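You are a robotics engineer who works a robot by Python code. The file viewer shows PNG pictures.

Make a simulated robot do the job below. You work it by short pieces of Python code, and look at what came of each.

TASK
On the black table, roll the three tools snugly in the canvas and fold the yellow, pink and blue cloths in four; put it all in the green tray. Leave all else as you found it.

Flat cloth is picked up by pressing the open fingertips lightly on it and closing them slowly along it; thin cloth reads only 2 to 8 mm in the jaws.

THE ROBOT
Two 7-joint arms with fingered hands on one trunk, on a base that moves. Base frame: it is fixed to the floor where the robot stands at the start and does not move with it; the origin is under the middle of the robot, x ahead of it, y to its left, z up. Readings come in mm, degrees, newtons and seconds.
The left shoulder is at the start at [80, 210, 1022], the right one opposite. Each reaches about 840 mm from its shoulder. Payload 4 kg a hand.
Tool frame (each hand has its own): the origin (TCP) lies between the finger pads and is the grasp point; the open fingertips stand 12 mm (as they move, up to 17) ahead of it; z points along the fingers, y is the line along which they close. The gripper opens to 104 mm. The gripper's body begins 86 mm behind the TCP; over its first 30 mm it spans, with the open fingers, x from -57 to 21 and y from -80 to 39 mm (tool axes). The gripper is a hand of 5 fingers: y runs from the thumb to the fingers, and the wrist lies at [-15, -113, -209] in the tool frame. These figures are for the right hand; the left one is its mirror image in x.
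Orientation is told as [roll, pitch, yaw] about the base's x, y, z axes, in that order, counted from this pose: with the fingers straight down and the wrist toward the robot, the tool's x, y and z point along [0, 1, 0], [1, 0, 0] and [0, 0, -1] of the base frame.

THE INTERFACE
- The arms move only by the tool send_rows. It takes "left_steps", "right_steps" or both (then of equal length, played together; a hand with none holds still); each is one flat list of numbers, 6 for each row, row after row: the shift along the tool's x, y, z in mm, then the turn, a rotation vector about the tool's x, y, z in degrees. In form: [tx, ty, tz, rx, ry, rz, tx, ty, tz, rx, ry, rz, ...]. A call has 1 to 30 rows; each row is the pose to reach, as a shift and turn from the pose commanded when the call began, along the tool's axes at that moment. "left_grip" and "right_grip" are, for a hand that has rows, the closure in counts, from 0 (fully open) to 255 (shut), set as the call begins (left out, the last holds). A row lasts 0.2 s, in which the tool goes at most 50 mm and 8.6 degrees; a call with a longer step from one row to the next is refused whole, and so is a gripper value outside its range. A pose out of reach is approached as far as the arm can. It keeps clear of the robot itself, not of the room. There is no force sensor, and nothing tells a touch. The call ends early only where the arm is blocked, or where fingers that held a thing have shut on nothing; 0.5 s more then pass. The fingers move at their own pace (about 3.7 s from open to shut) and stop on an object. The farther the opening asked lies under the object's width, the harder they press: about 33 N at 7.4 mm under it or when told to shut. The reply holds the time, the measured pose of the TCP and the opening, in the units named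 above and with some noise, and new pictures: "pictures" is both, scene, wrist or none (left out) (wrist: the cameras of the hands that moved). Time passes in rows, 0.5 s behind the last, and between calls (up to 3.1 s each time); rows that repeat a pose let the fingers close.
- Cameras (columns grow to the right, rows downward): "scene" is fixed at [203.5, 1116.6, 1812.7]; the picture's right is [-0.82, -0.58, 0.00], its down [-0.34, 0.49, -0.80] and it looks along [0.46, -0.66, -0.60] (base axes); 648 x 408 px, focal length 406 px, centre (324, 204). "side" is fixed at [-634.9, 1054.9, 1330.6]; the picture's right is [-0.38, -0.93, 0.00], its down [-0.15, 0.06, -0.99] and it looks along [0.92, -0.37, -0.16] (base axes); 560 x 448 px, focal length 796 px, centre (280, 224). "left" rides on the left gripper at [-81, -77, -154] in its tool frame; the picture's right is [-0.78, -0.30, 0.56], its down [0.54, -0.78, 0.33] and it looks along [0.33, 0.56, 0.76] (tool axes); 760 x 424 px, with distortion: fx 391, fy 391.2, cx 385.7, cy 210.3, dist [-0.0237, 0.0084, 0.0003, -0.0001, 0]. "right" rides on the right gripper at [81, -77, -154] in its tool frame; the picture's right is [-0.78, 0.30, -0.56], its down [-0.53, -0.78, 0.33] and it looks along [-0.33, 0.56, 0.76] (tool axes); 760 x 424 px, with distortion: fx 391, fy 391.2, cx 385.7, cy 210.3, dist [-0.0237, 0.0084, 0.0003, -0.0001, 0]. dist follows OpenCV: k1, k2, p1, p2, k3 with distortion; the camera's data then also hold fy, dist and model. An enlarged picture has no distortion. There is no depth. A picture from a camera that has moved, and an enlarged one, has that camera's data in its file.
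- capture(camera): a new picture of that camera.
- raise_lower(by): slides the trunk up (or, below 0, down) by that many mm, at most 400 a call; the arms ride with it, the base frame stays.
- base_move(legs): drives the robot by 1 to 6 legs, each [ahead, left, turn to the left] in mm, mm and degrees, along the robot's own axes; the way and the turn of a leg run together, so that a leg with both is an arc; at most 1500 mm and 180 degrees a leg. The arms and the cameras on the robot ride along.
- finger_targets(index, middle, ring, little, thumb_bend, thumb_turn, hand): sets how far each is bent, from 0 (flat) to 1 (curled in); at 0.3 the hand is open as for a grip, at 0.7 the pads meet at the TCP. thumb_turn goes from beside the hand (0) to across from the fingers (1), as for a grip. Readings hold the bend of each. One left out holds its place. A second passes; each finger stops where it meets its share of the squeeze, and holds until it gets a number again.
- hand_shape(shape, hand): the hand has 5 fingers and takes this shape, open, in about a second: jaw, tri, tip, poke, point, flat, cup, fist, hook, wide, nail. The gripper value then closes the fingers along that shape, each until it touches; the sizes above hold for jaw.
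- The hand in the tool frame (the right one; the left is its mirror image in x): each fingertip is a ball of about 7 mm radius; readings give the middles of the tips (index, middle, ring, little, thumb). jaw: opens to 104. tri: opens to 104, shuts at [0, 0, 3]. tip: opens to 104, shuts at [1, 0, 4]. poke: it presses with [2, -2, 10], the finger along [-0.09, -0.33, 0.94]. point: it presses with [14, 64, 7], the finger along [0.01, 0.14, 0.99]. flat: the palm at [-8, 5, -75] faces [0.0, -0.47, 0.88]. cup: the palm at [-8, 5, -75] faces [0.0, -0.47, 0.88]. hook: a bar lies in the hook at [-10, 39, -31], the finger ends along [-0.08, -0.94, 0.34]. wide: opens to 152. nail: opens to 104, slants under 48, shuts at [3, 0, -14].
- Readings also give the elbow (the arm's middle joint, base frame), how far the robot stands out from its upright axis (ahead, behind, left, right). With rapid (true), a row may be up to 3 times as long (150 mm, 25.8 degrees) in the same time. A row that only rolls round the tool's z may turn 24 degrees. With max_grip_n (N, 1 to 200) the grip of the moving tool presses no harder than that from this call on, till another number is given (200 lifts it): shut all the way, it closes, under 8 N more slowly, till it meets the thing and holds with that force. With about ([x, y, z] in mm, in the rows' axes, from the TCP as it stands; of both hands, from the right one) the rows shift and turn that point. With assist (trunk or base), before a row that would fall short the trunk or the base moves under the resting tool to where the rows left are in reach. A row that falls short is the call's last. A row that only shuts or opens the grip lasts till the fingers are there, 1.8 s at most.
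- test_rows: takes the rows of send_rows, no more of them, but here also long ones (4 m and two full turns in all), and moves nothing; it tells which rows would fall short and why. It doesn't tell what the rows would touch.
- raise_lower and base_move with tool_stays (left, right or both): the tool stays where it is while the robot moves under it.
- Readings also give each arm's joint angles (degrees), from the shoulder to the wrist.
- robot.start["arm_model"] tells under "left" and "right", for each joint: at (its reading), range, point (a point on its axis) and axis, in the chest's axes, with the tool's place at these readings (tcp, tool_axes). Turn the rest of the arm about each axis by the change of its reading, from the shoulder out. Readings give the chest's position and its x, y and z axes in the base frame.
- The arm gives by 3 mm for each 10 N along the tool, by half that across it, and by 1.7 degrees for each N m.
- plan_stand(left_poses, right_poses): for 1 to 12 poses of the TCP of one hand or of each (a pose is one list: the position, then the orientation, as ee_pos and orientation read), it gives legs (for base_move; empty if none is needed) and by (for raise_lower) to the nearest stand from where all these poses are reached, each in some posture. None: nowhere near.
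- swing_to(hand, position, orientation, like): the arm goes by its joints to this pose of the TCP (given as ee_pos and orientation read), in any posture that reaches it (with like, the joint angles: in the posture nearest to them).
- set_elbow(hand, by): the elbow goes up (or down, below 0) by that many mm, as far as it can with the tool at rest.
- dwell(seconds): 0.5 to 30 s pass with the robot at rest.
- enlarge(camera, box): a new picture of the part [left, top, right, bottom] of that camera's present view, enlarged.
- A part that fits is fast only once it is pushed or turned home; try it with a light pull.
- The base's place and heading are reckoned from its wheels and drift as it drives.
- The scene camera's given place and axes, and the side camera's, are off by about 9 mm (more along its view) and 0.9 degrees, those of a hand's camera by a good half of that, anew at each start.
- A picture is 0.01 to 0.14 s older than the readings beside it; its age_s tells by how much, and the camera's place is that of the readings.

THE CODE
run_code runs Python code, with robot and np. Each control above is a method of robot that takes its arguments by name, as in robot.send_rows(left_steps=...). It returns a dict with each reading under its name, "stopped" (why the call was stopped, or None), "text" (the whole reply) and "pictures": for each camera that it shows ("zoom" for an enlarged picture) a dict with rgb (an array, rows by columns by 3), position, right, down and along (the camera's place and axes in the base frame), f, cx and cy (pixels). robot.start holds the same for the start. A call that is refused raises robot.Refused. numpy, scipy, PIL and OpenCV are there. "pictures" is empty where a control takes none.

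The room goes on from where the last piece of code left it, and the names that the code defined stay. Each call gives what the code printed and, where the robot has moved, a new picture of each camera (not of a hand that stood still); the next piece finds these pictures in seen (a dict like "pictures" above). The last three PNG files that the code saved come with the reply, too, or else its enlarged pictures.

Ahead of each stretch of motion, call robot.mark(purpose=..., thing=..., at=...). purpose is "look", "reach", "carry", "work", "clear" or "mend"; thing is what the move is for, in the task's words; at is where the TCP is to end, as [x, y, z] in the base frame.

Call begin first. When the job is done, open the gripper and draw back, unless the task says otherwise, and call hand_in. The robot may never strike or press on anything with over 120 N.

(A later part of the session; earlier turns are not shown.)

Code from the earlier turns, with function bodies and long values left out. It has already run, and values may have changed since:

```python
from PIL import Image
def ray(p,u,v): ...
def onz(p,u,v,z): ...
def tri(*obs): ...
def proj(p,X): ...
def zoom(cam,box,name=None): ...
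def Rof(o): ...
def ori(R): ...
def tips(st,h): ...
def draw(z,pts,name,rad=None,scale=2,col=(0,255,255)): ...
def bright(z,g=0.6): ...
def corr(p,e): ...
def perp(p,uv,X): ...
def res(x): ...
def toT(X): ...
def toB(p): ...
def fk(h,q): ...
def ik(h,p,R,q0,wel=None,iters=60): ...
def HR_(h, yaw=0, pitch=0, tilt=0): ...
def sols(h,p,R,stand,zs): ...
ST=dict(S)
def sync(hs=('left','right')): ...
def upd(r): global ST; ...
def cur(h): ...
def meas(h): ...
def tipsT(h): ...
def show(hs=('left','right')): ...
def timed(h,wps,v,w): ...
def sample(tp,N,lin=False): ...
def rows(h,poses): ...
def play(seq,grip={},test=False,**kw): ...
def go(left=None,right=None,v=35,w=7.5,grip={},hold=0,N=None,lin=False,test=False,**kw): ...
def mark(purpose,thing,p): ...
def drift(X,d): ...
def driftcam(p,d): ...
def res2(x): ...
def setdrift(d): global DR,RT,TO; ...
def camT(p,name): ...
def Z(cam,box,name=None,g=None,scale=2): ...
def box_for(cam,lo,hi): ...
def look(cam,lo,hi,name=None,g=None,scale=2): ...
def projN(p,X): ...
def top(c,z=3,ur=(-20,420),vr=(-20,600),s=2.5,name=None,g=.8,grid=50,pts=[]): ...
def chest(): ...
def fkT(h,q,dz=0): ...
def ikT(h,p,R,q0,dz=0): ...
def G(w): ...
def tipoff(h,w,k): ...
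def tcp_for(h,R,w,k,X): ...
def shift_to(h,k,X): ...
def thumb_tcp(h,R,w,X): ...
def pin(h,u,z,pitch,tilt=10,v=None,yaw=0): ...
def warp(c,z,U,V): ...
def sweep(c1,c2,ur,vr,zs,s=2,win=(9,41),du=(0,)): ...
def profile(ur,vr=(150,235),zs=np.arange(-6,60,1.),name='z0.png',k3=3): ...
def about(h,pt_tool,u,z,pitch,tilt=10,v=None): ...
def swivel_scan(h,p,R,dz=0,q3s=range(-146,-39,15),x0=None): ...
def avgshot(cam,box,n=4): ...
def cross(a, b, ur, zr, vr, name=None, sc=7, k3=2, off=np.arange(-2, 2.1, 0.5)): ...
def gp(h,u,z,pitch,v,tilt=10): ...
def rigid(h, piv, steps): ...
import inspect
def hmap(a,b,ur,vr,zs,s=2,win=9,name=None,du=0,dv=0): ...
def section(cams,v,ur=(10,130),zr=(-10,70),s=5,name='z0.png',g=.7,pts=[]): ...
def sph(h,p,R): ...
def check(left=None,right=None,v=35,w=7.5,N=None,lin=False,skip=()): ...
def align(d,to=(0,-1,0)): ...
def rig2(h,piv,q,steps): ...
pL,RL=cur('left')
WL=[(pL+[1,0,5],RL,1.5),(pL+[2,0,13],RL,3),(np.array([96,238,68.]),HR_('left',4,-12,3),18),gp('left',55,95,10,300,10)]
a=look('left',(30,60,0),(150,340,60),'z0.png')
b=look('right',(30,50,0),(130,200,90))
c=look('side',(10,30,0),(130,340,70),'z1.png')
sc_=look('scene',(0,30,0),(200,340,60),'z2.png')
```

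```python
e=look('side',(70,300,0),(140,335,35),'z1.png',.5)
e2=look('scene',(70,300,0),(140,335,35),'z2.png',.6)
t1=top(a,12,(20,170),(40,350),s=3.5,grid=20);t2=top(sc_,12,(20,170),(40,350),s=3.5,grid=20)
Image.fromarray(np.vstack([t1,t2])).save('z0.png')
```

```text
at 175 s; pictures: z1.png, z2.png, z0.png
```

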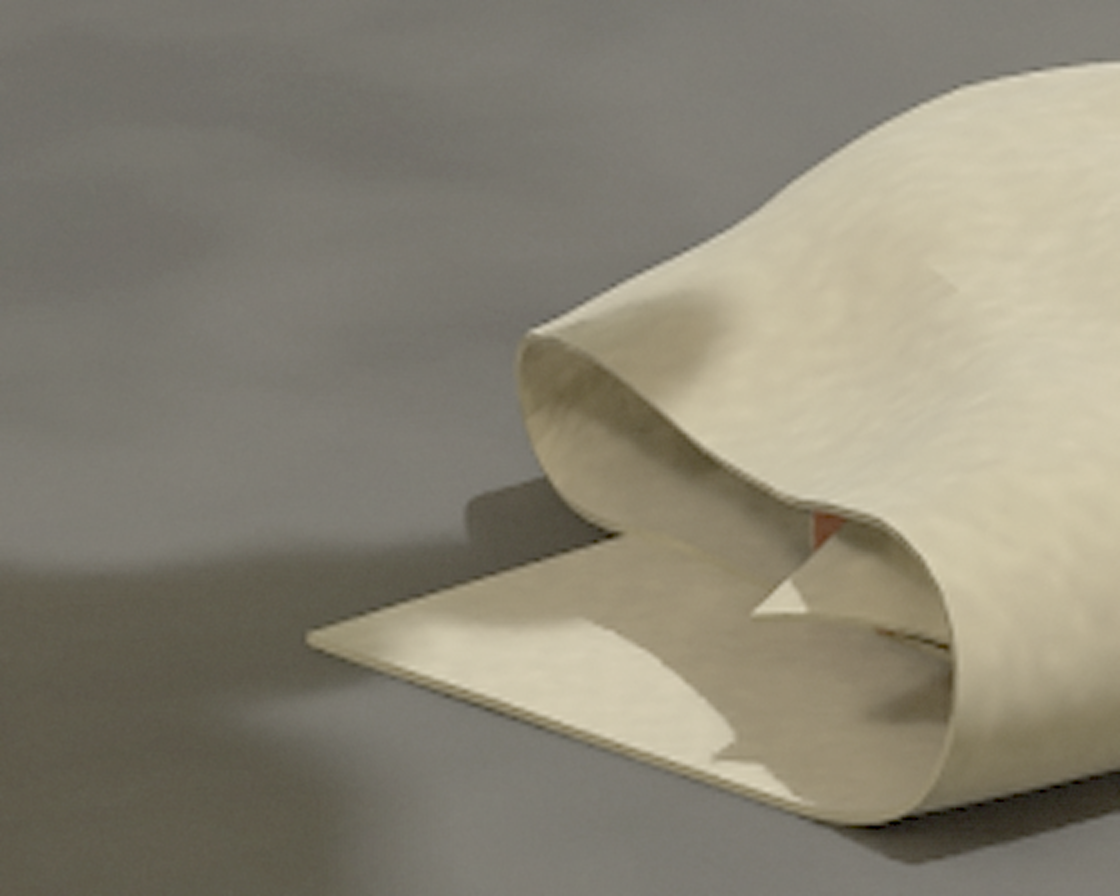

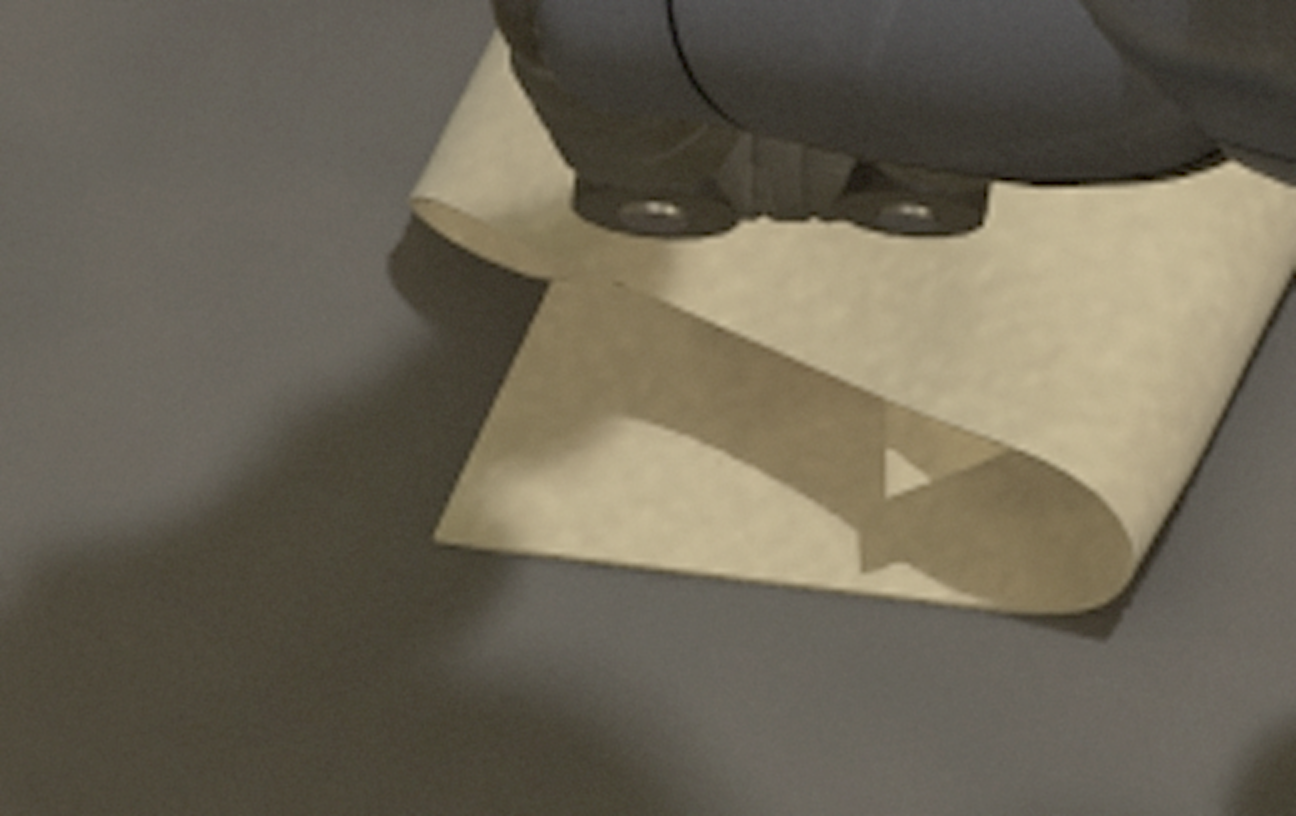

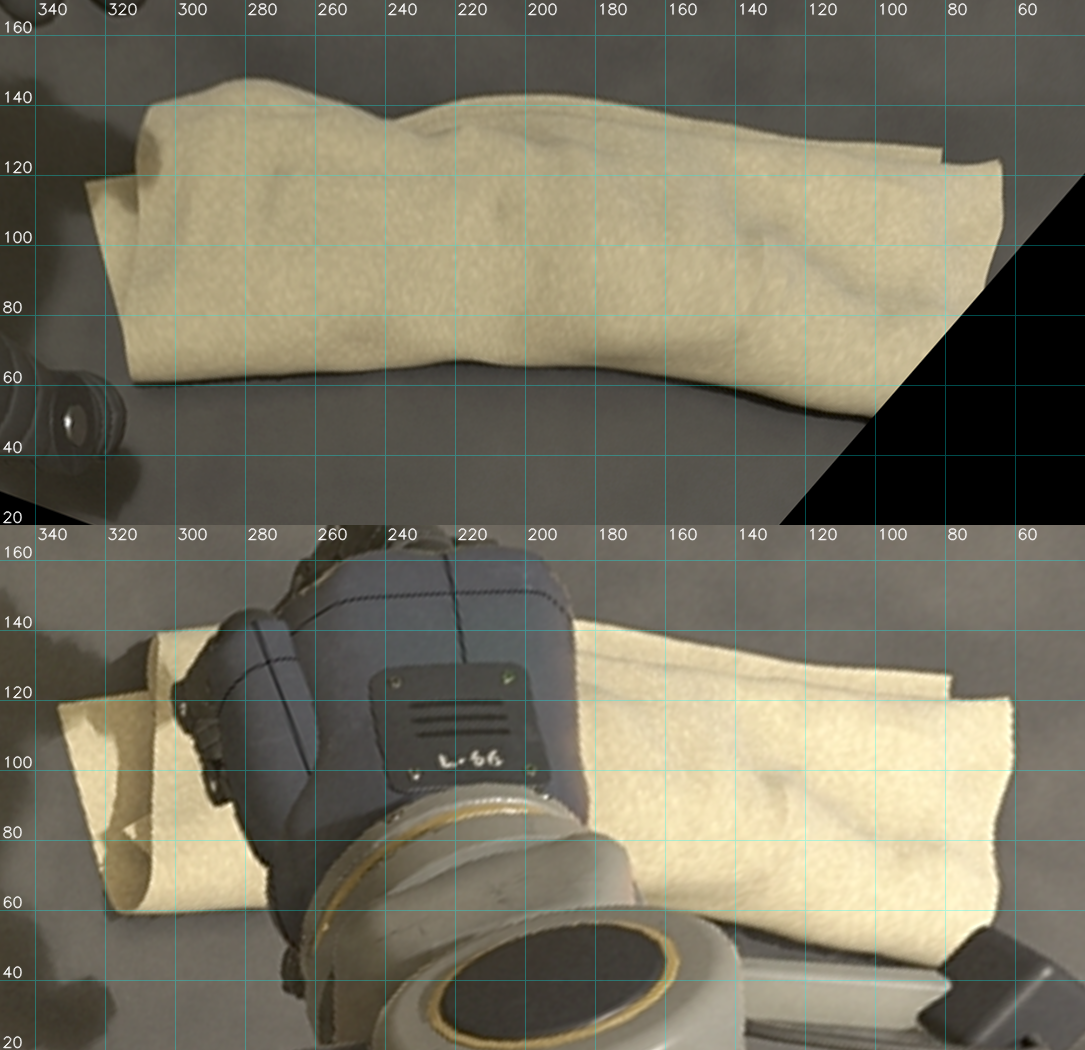

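```python
a=look('left',(100,60,0),(160,250,30));b=look('right',(90,50,0),(160,200,30));sc_=look('scene',(90,50,0),(160,200,30))
ts=[top(x,3,(90,170),(50,260),s=5,grid=10,g=1.3) for x in(a,b,sc_)]
Image.fromarray(np.vstack(ts)).save('z0.png')
print(a['position'],b['position'],sc_['position'])
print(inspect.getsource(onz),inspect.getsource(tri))
for z in(6,10,14,18): print(z,onz(e,(826/2,530/2),z))
```

```text
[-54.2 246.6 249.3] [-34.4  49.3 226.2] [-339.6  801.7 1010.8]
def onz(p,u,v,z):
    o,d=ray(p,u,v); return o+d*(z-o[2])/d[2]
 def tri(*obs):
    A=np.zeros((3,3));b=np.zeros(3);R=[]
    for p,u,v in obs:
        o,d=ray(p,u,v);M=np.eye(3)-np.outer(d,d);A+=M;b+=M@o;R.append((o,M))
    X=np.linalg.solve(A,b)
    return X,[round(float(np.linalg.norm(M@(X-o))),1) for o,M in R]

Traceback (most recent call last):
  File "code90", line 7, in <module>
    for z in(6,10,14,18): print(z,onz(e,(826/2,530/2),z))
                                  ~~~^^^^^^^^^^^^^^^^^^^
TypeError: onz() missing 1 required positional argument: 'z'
at 175 s; pictures: z0.png
```

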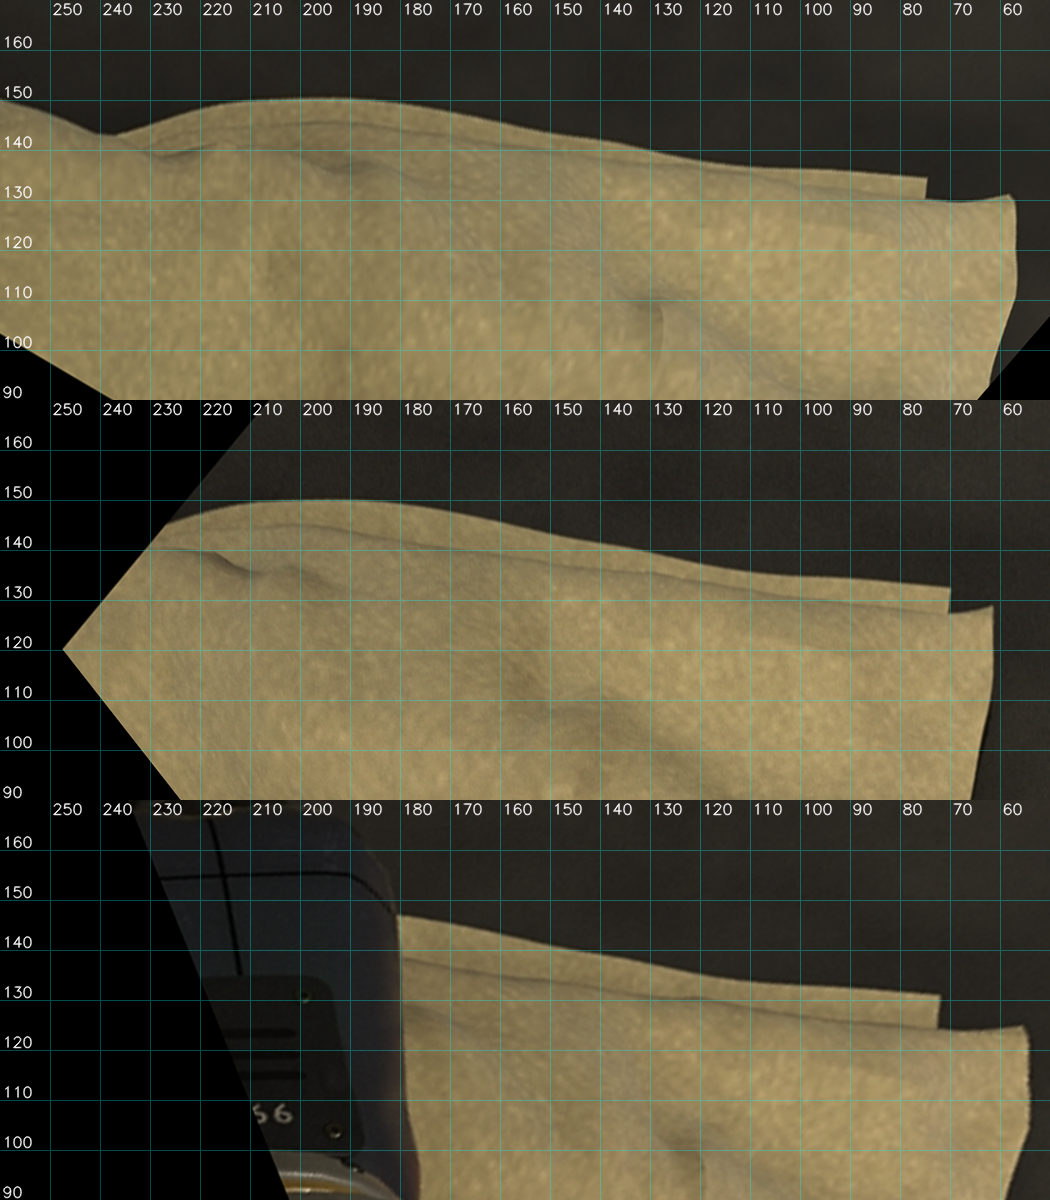

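```python
Rj=HR_('right',0,-4,5)
JT=np.array([[6,59,3],[-11,59,4],[-28,60,0],[-43,57,-19],[0,-60,2]],float)
pj=np.array([144.5,200,5.2])-Rj@JT[1];print(pj,(pj+JT@Rj.T).round(1))
WR=[(np.array([75,110,62.]),HR_('right',0,-2,7)),(pj+[1,-6,36],Rj),(pj+[0,0,9],Rj,16)]
WL=[gp('left',35,100,12,415,10)]
check(right=WR,left=WL,v=30);go(right=WR,left=WL,v=30,test=True)
for z in(6,10,14,18): print(z,onz(e,826/2,530/2,z))
```

```text
[ 86.  210.6  14.2] [[144.7 216.8   7.7]
 [144.5 200.    5.2]
 [145.7 182.7   7.6]
 [143.9 166.1  25.4]
 [ 26.  210.8  16.4]]
rows 9 {'r table': (19, 8, 12)}
every row is in reach
left fingertips at the last pose, as now bent (base frame): [[695.0, 818.0, 905.0], [692.0, 835.0, 902.0], [631.0, 847.0, 948.0], [626.0, 860.0, 951.0], [619.0, 810.0, 888.0]]
right fingertips at the last pose, as now bent (base frame): [[777.0, 646.0, 817.0], [780.0, 630.0, 816.0], [757.0, 602.0, 875.0], [759.0, 591.0, 882.0], [725.0, 625.0, 821.0]]
6 [106.  296.9   6. ]
10 [ 96.2 301.8  10. ]
14 [ 86.5 306.7  14. ]
18 [ 76.7 311.5  18. ]
at 175 s; pictures: scene, side
```

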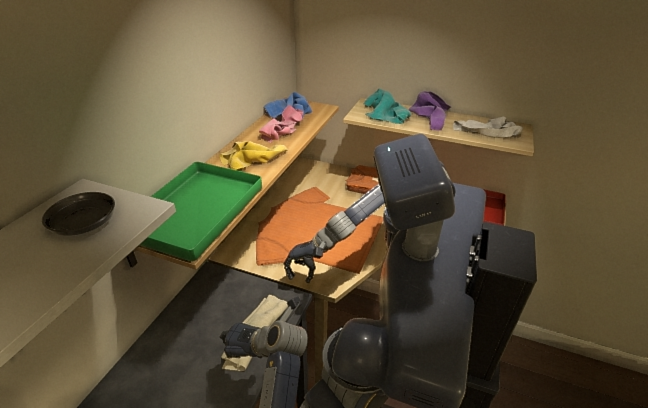

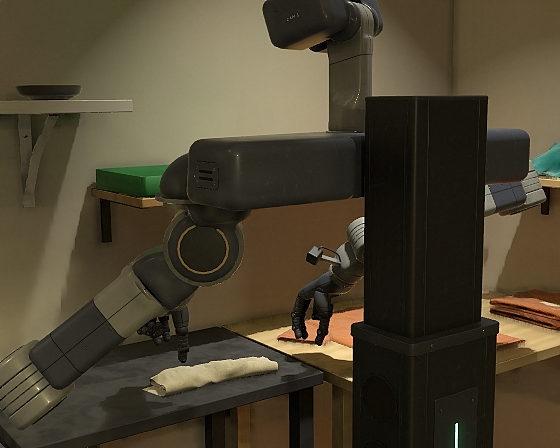

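```python
pj=np.array([145,196,5.2])-Rj@JT[1]
mark('reach','canvas tail end',pj)
upd(robot.hand_shape(shape='jaw',hand='right'))
WR=[(np.array([75,110,62.]),HR_('right',0,-2,7)),(pj+[2,-6,36],Rj),(pj+[0,0,9],Rj,16)]
go(right=WR,left=WL,v=30)
show(('left','right'));print(tipsT('right'),ST['right_fingertips'],ST['right_bend'])
a=look('left',(60,150,0),(160,340,30),'z0.png');b=look('right',(110,160,0),(160,240,30),'z1.png');c=look('side',(20,120,0),(160,340,60),'z2.png')
```

```text
left t 178.4 pos [ 35.8 415.4  99.9] err [ 0.8  0.4 -0.1] rot err [ 0.1  0.4 -0.1] open 61.8 elbow [-318.  683.  220.] q [  96.   65. -106.  139.   32.  -58.   53.]
right t 178.4 pos [ 86.  207.4  22.5] err [-0.5  0.8 -0.7] rot err [-0.2  0.1  0.3] open 96.4 elbow [  10. -122.  289.] q [  20.   79. -105.  107.   41.  -77.  100.]
[[143.8 214.9  15.4]
 [144.6 197.3  13.4]
 [145.4 178.9  15.7]
 [144.6 161.7  33.4]
 [ 27.5 207.3  24.8]] [[7.0, 58.2, 3.5], [-10.7, 59.1, 4.0], [-28.9, 59.6, 0.1], [-44.6, 57.5, -18.8], [0.1, -58.5, 1.9]] [0.32, 0.3, 0.3, 0.31, 0.33, 0.97]
at 180 s; pictures: scene, right, left, side, z0.png, z1.png, z2.png
```

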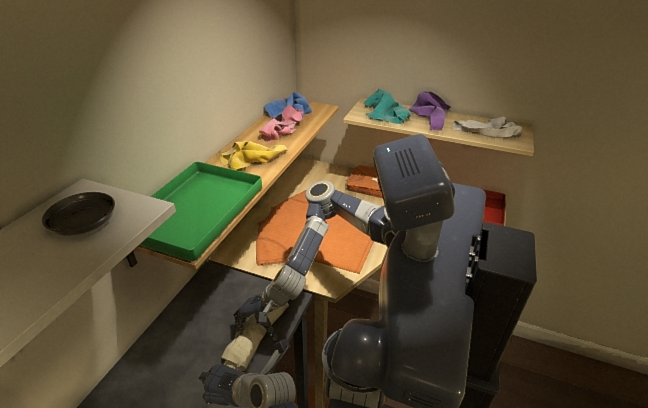

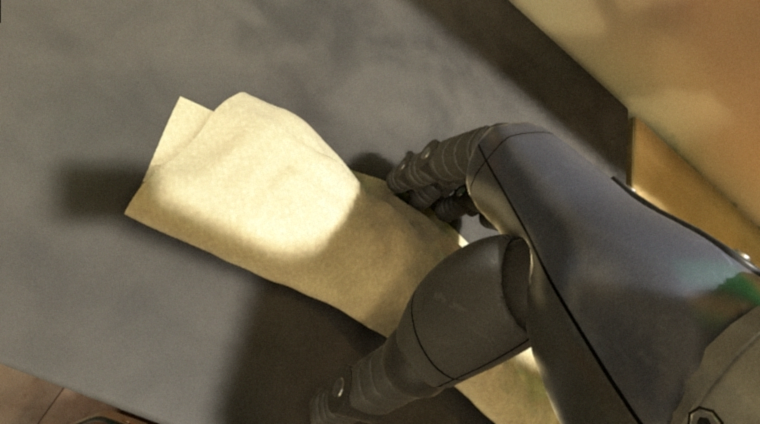

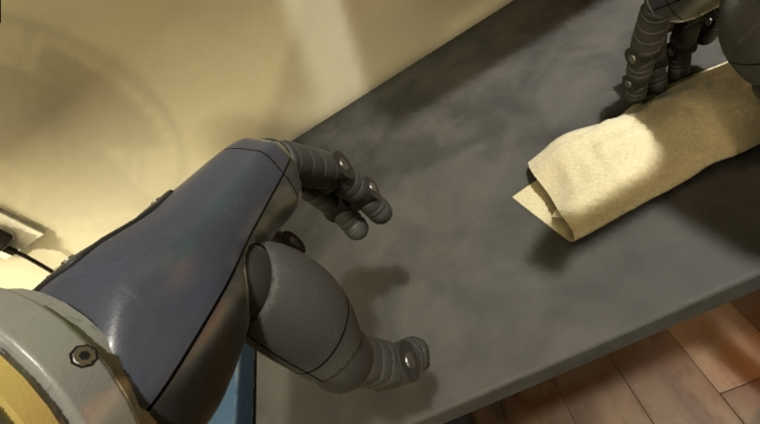

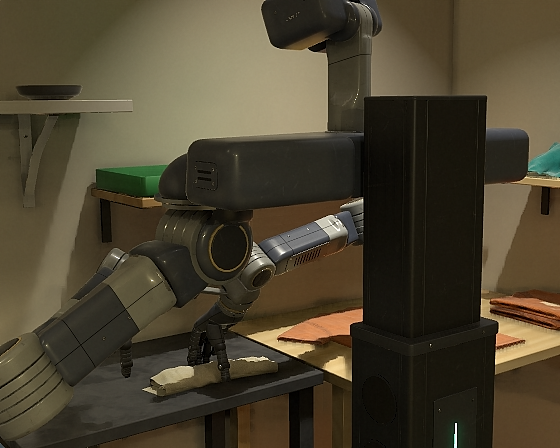

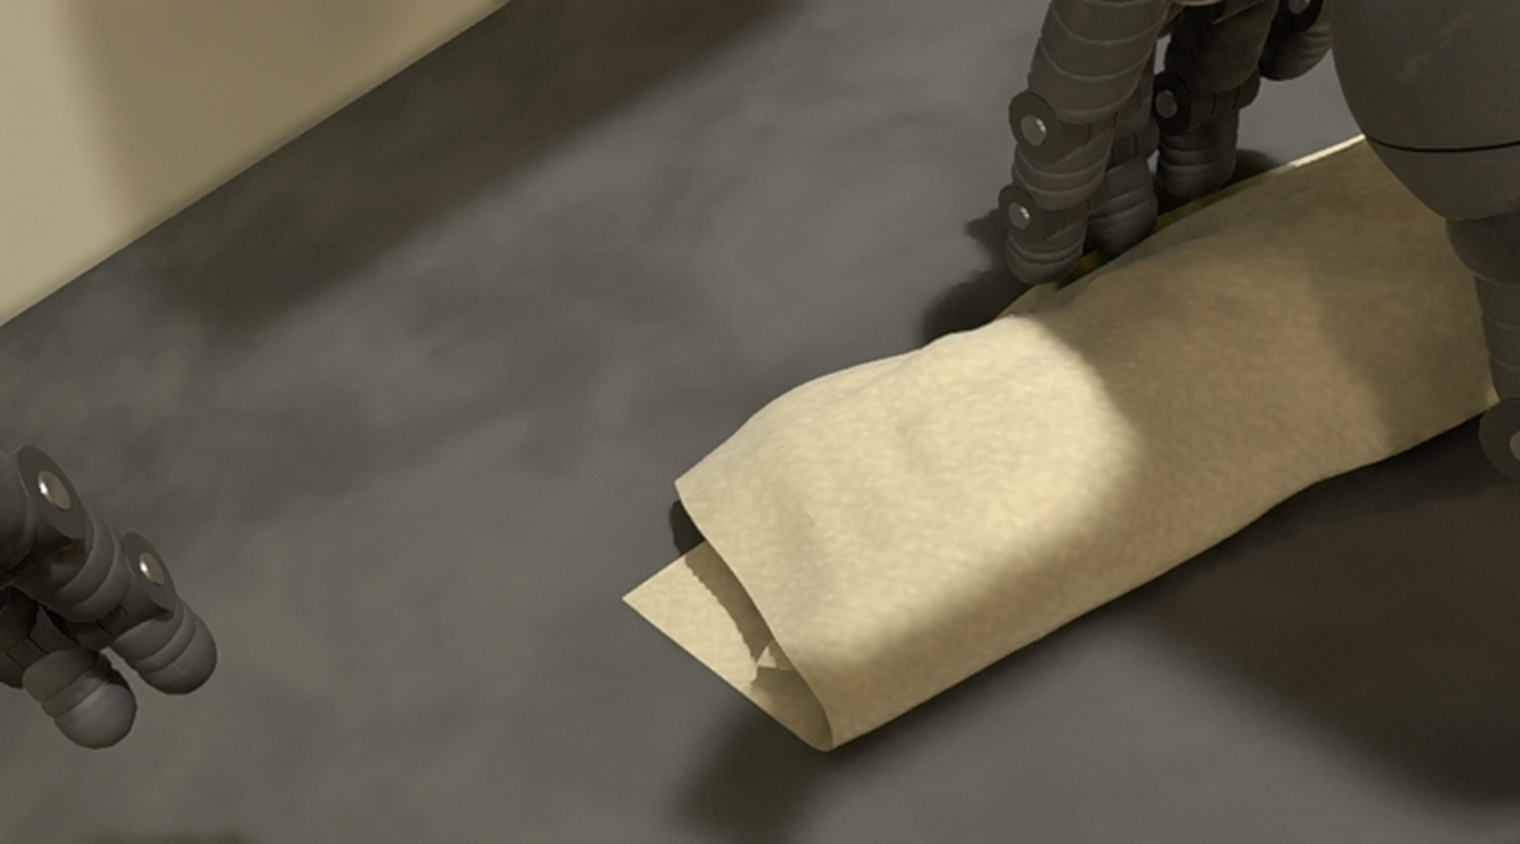

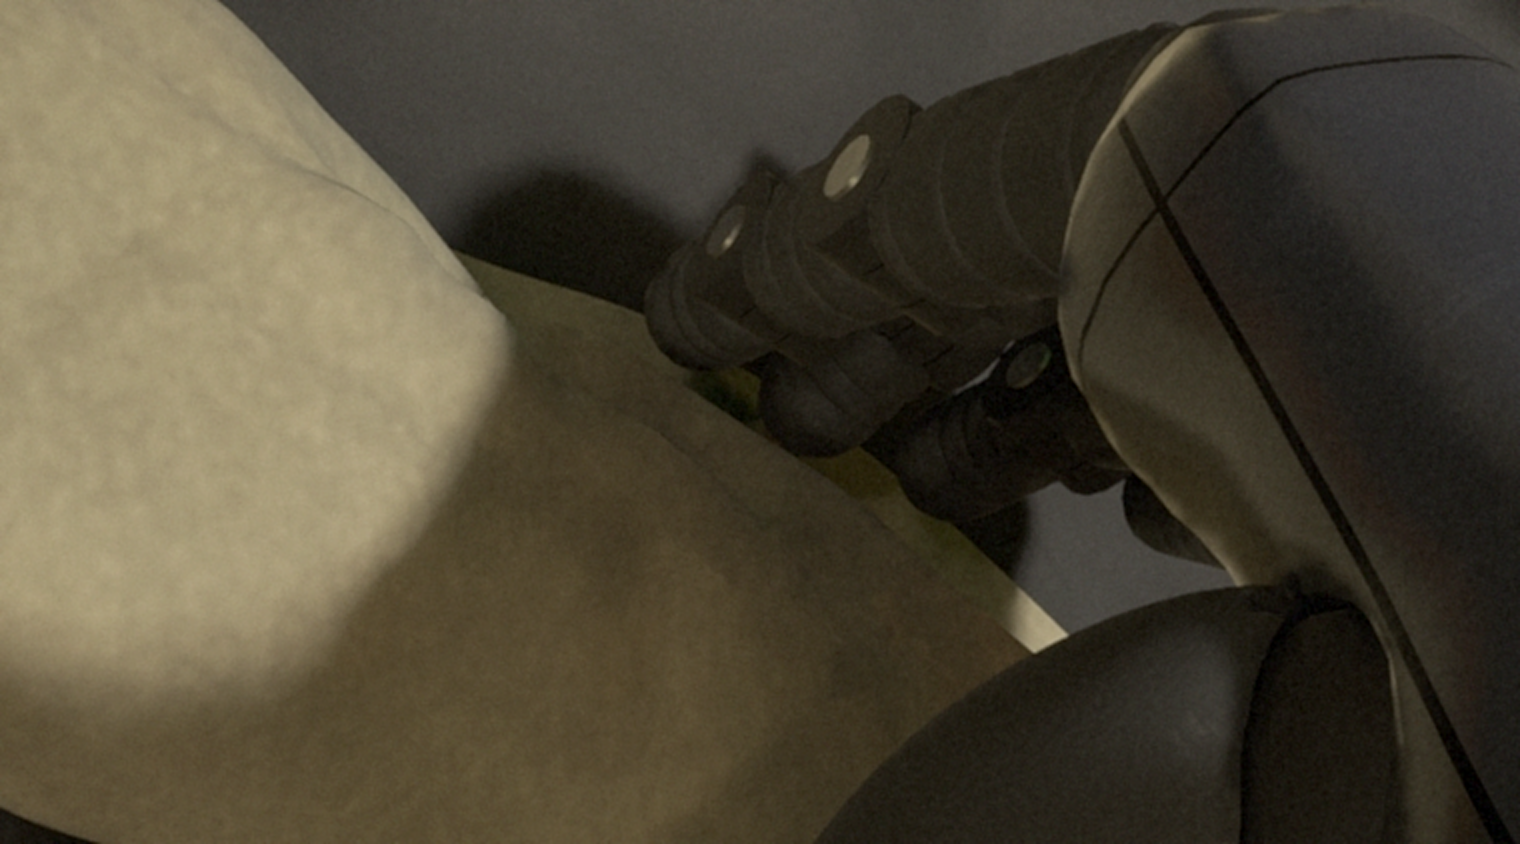

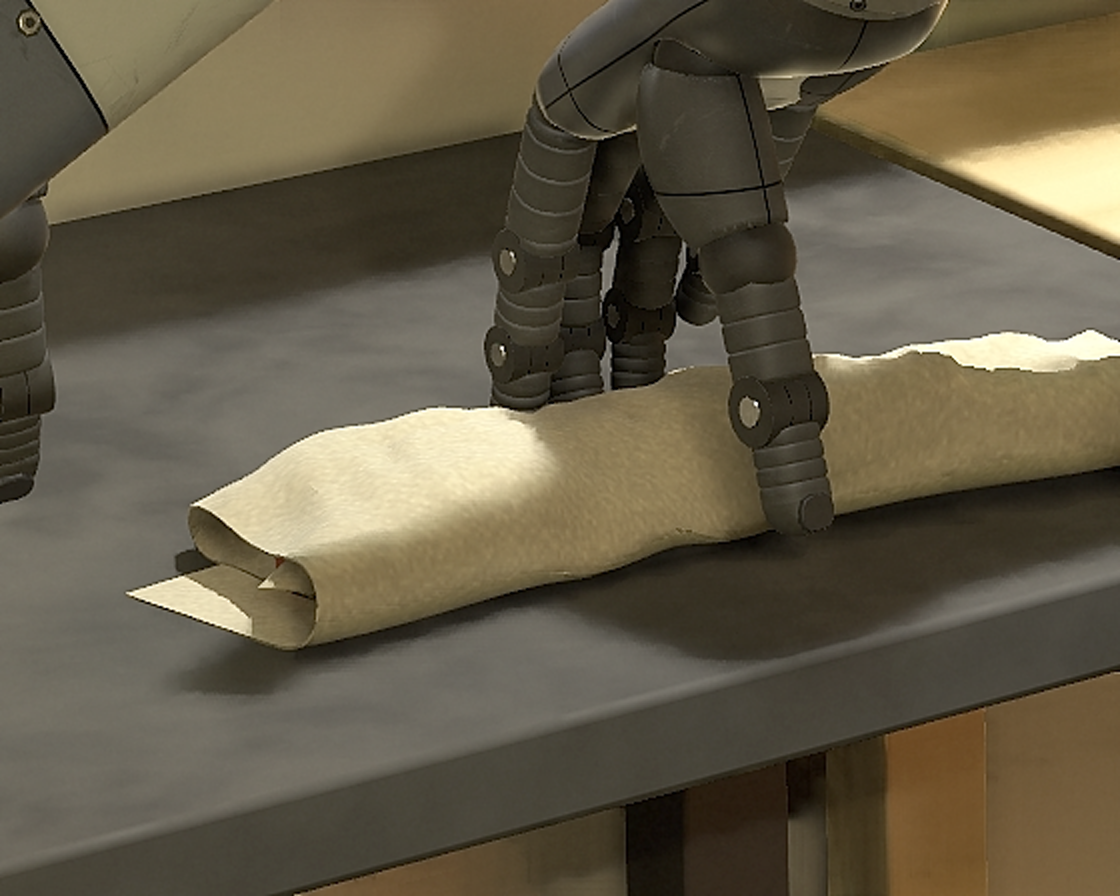

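```python
top(b,2,(120,165),(160,250),s=10,name='z0.png',g=.5,grid=10,pts=[(145,197),(144,215),(145.5,179)]);
```

```text
at 180 s; pictures: z0.png
```

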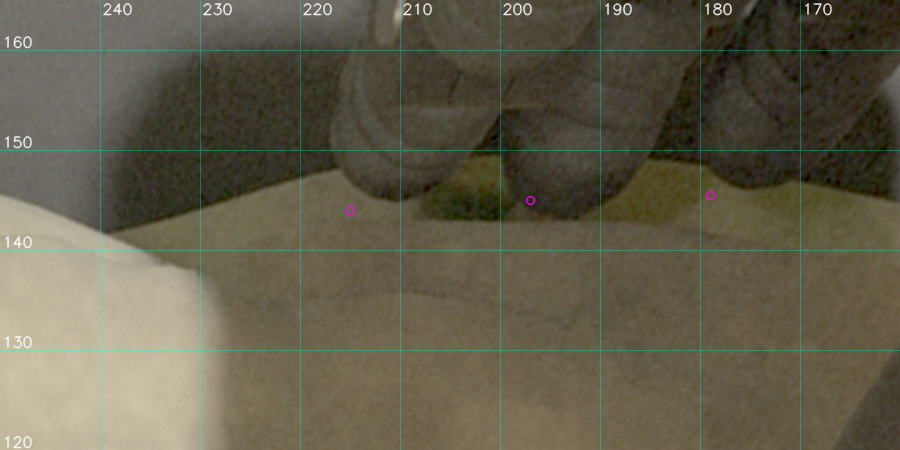

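```python
go(right=[(pj+[0.3,-.5,.2],Rj)],N=2)
show(('right',));print(tipsT('right'))
mark('work','canvas roll with the tools',pj)
upd(robot.finger_targets(hand='right',index=0.5,ring=0.5))
show(('right',));print(tipsT('right'),ST['right_bend'])
a=look('left',(40,150,0),(160,340,30),'z0.png');b=look('right',(60,160,0),(160,320,30),'z1.png');c=look('side',(20,60,0),(160,340,60),'z2.png')
```

```text
right t 182.8 pos [ 87.  206.7  16.5] err [0.3 0.6 2.1] rot err [-0.2 -0.5  0.3] open 96.0 elbow [  10. -121.  290.] q [  19.   79. -107.  107.   39.  -76.  101.]
[[144.9 214.3  10.1]
 [145.8 196.7   8. ]
 [146.5 178.2  10.3]
 [145.6 161.   28. ]
 [ 28.5 206.7  18.2]]
right t 184.1 pos [ 87.1 206.8  16.4] err [0.3 0.7 2. ] rot err [-0.2 -0.5  0.3] open 86.0 elbow [  10. -120.  289.] q [  19.   79. -107.  107.   39.  -76.  101.]
[[127.9 213.5   9.9]
 [145.8 196.8   7.9]
 [126.9 180.9   9.1]
 [145.6 161.1  27.9]
 [ 27.  207.   18.1]] [0.43, 0.3, 0.44, 0.31, 0.33, 0.97]
at 185 s; pictures: scene, right, side, z0.png, z1.png, z2.png
```

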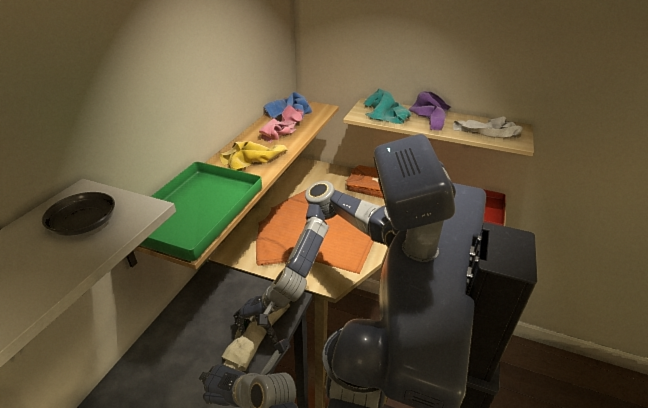

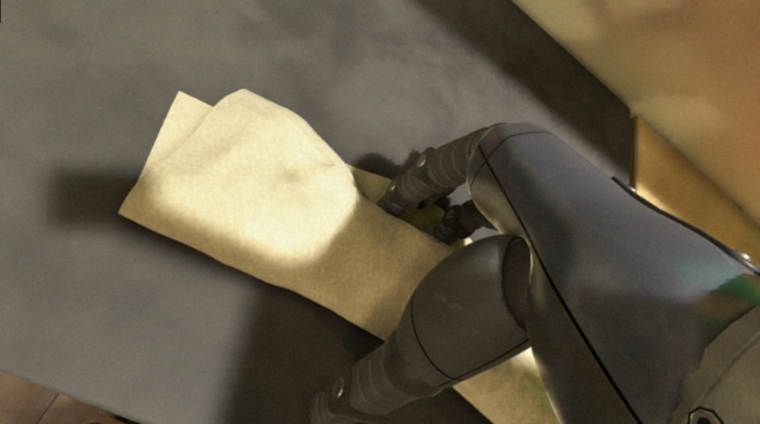

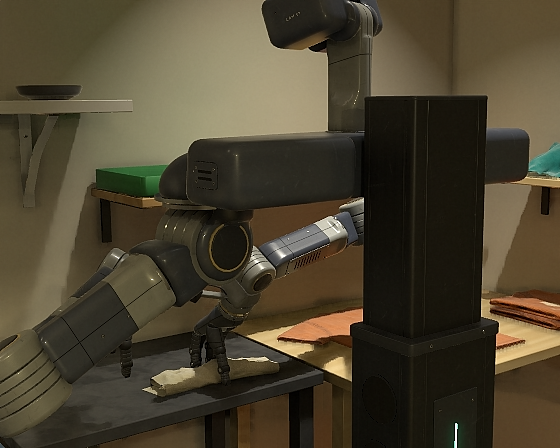

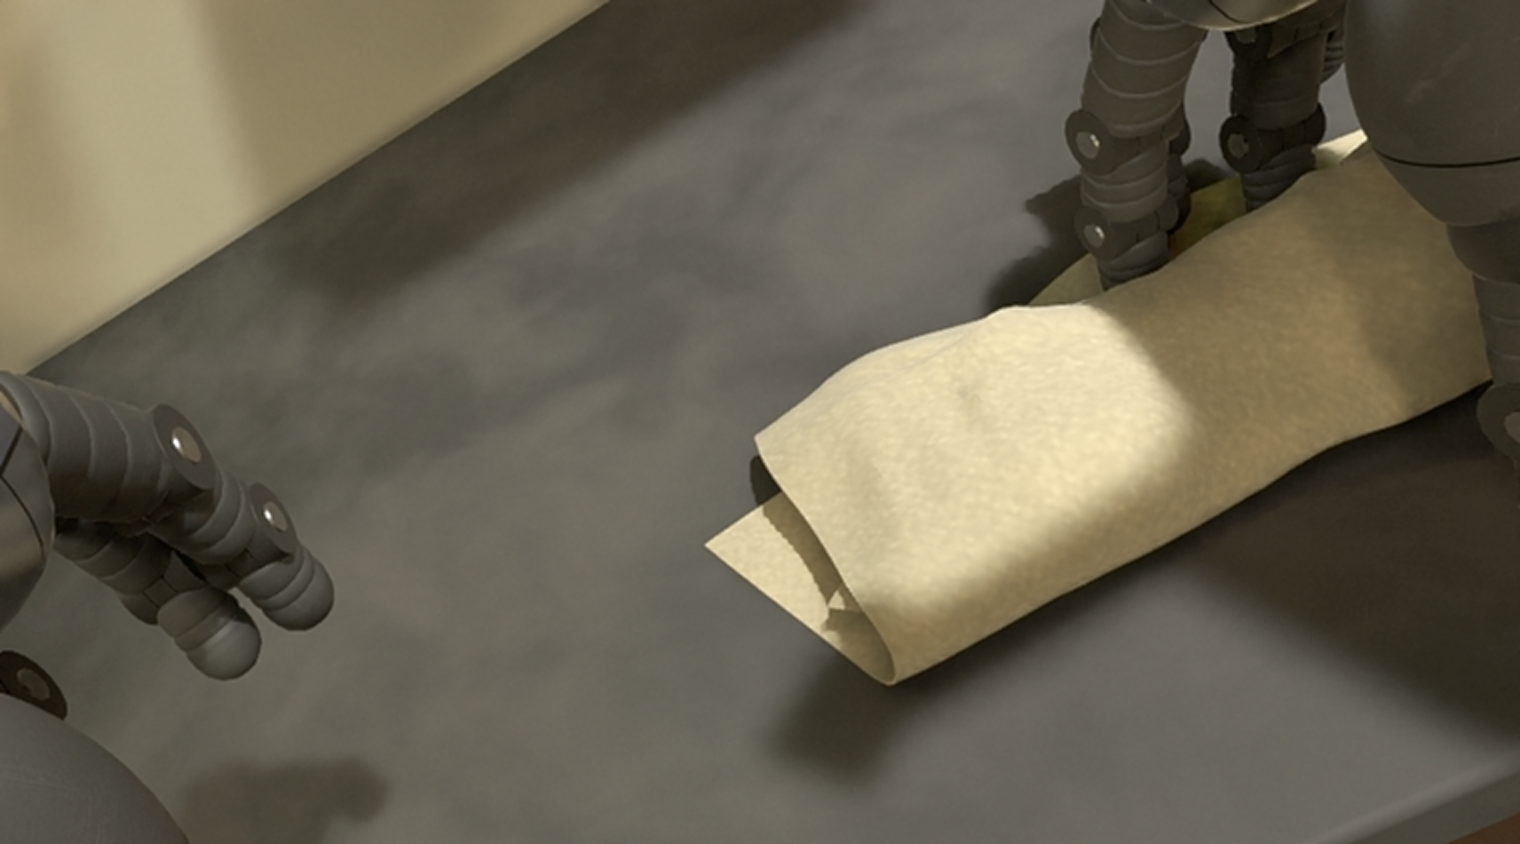

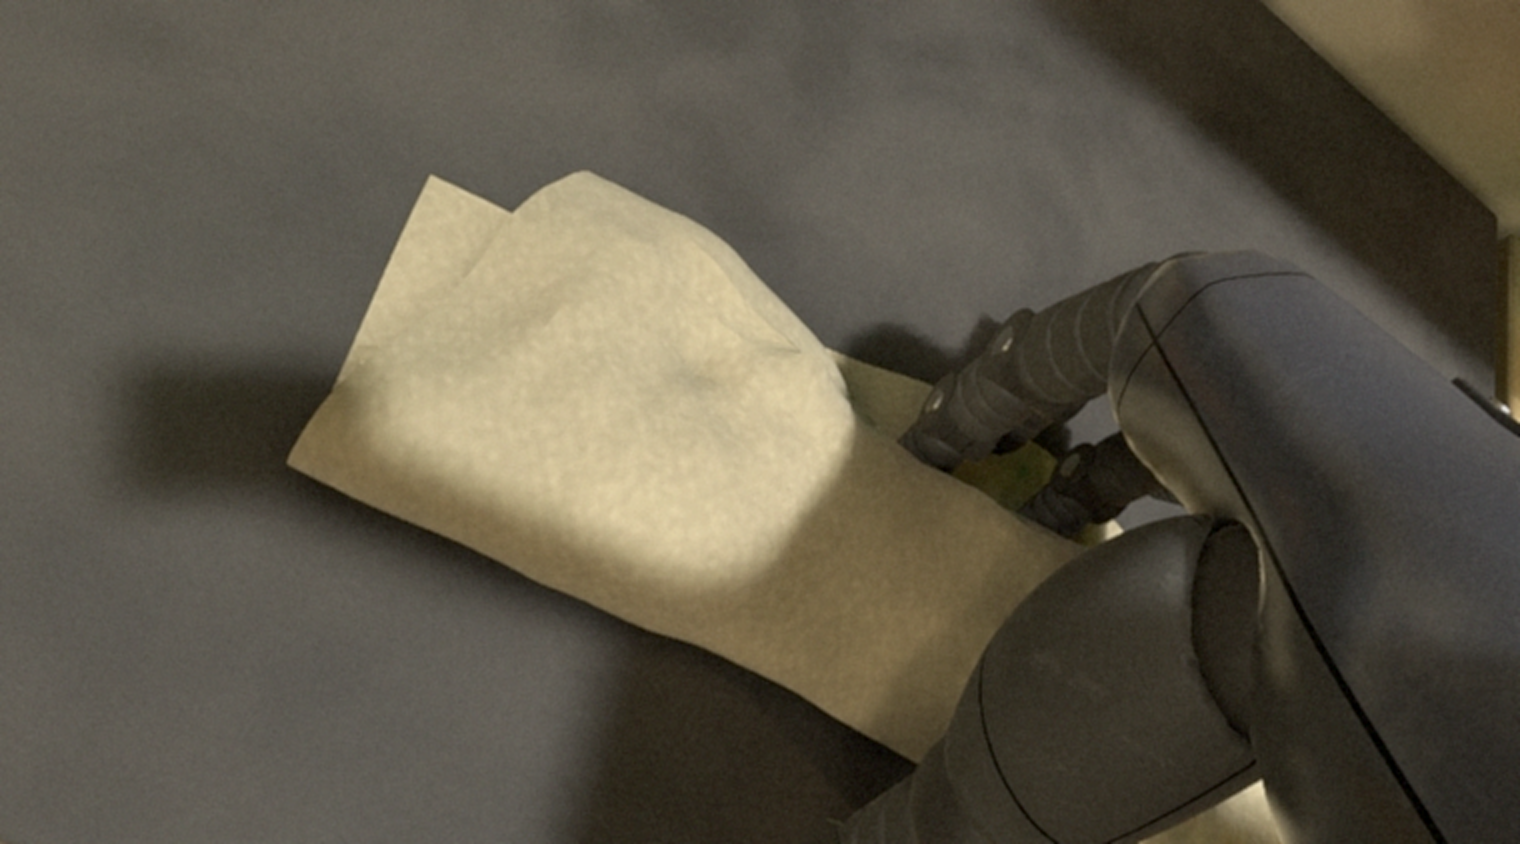

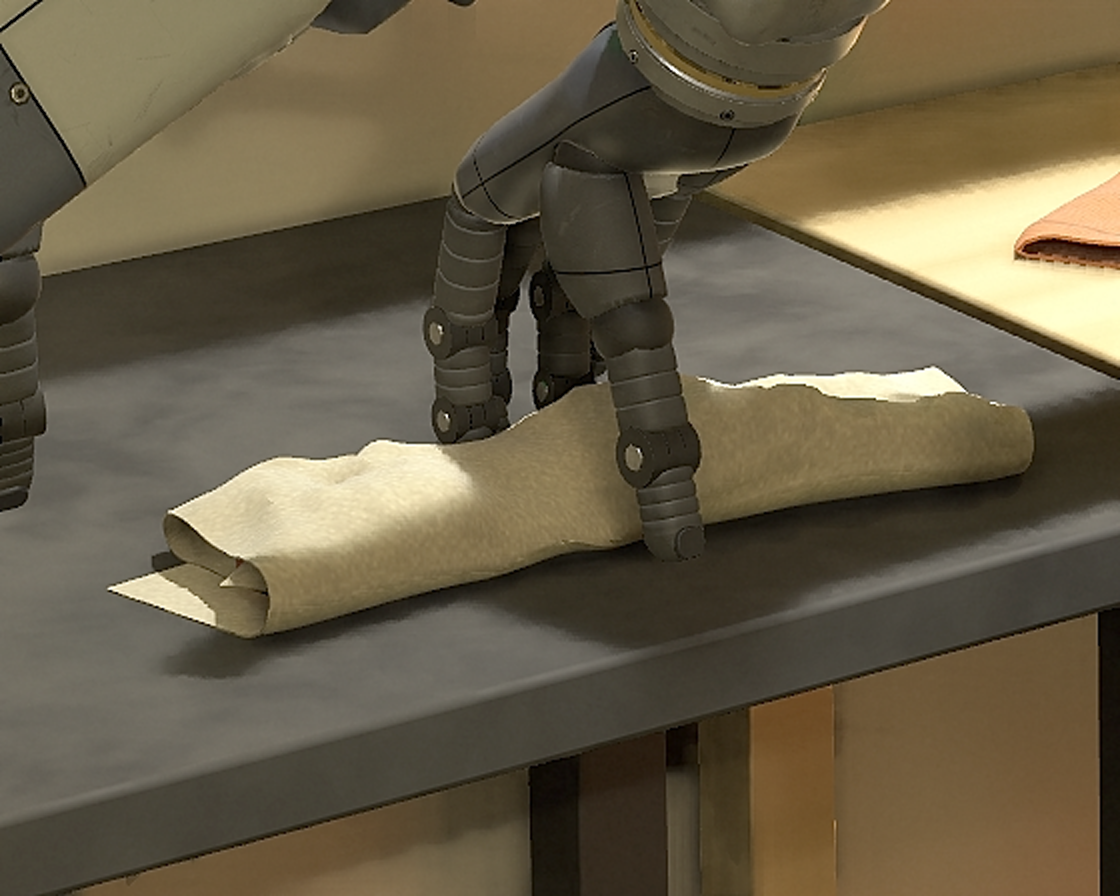

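```python
upd(robot.finger_targets(hand='right',index=0.72,ring=0.72))
show(('right',));print(tipsT('right'),ST['right_bend'])
```

```text
right t 186.1 pos [ 87.4 206.8  16.5] err [0.6 0.7 2.1] rot err [-0.2 -0.6  0.3] open 68.6 elbow [  10. -121.  289.] q [  19.   79. -107.  107.   39.  -76.  101.]
[[110.8 214.5  10.4]
 [146.1 196.8   8.1]
 [106.5 178.5  12.4]
 [145.9 161.1  28.1]
 [ 27.3 207.   18.1]] [0.56, 0.3, 0.6, 0.31, 0.33, 0.97]
at 186 s; pictures: scene, right, side
```

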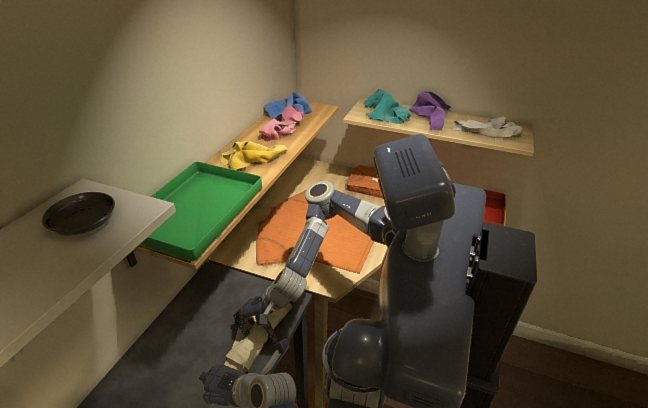

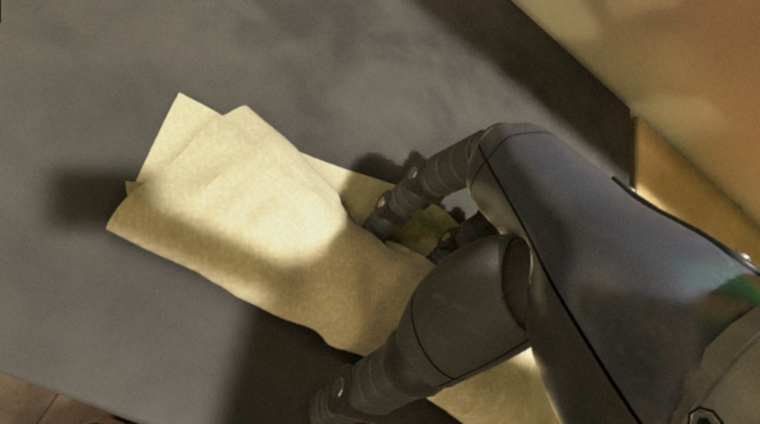

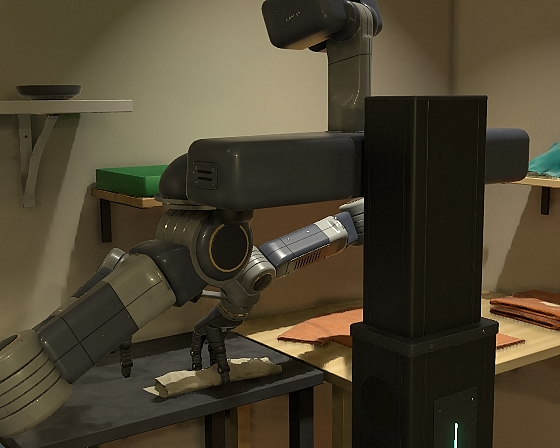

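```python
a=look('left',(40,150,0),(160,340,30),'z0.png');b=look('right',(60,160,0),(160,320,30),'z1.png');c=look('side',(20,60,0),(160,340,60),'z2.png')
```

```text
at 187 s; pictures: z0.png, z1.png, z2.png
```

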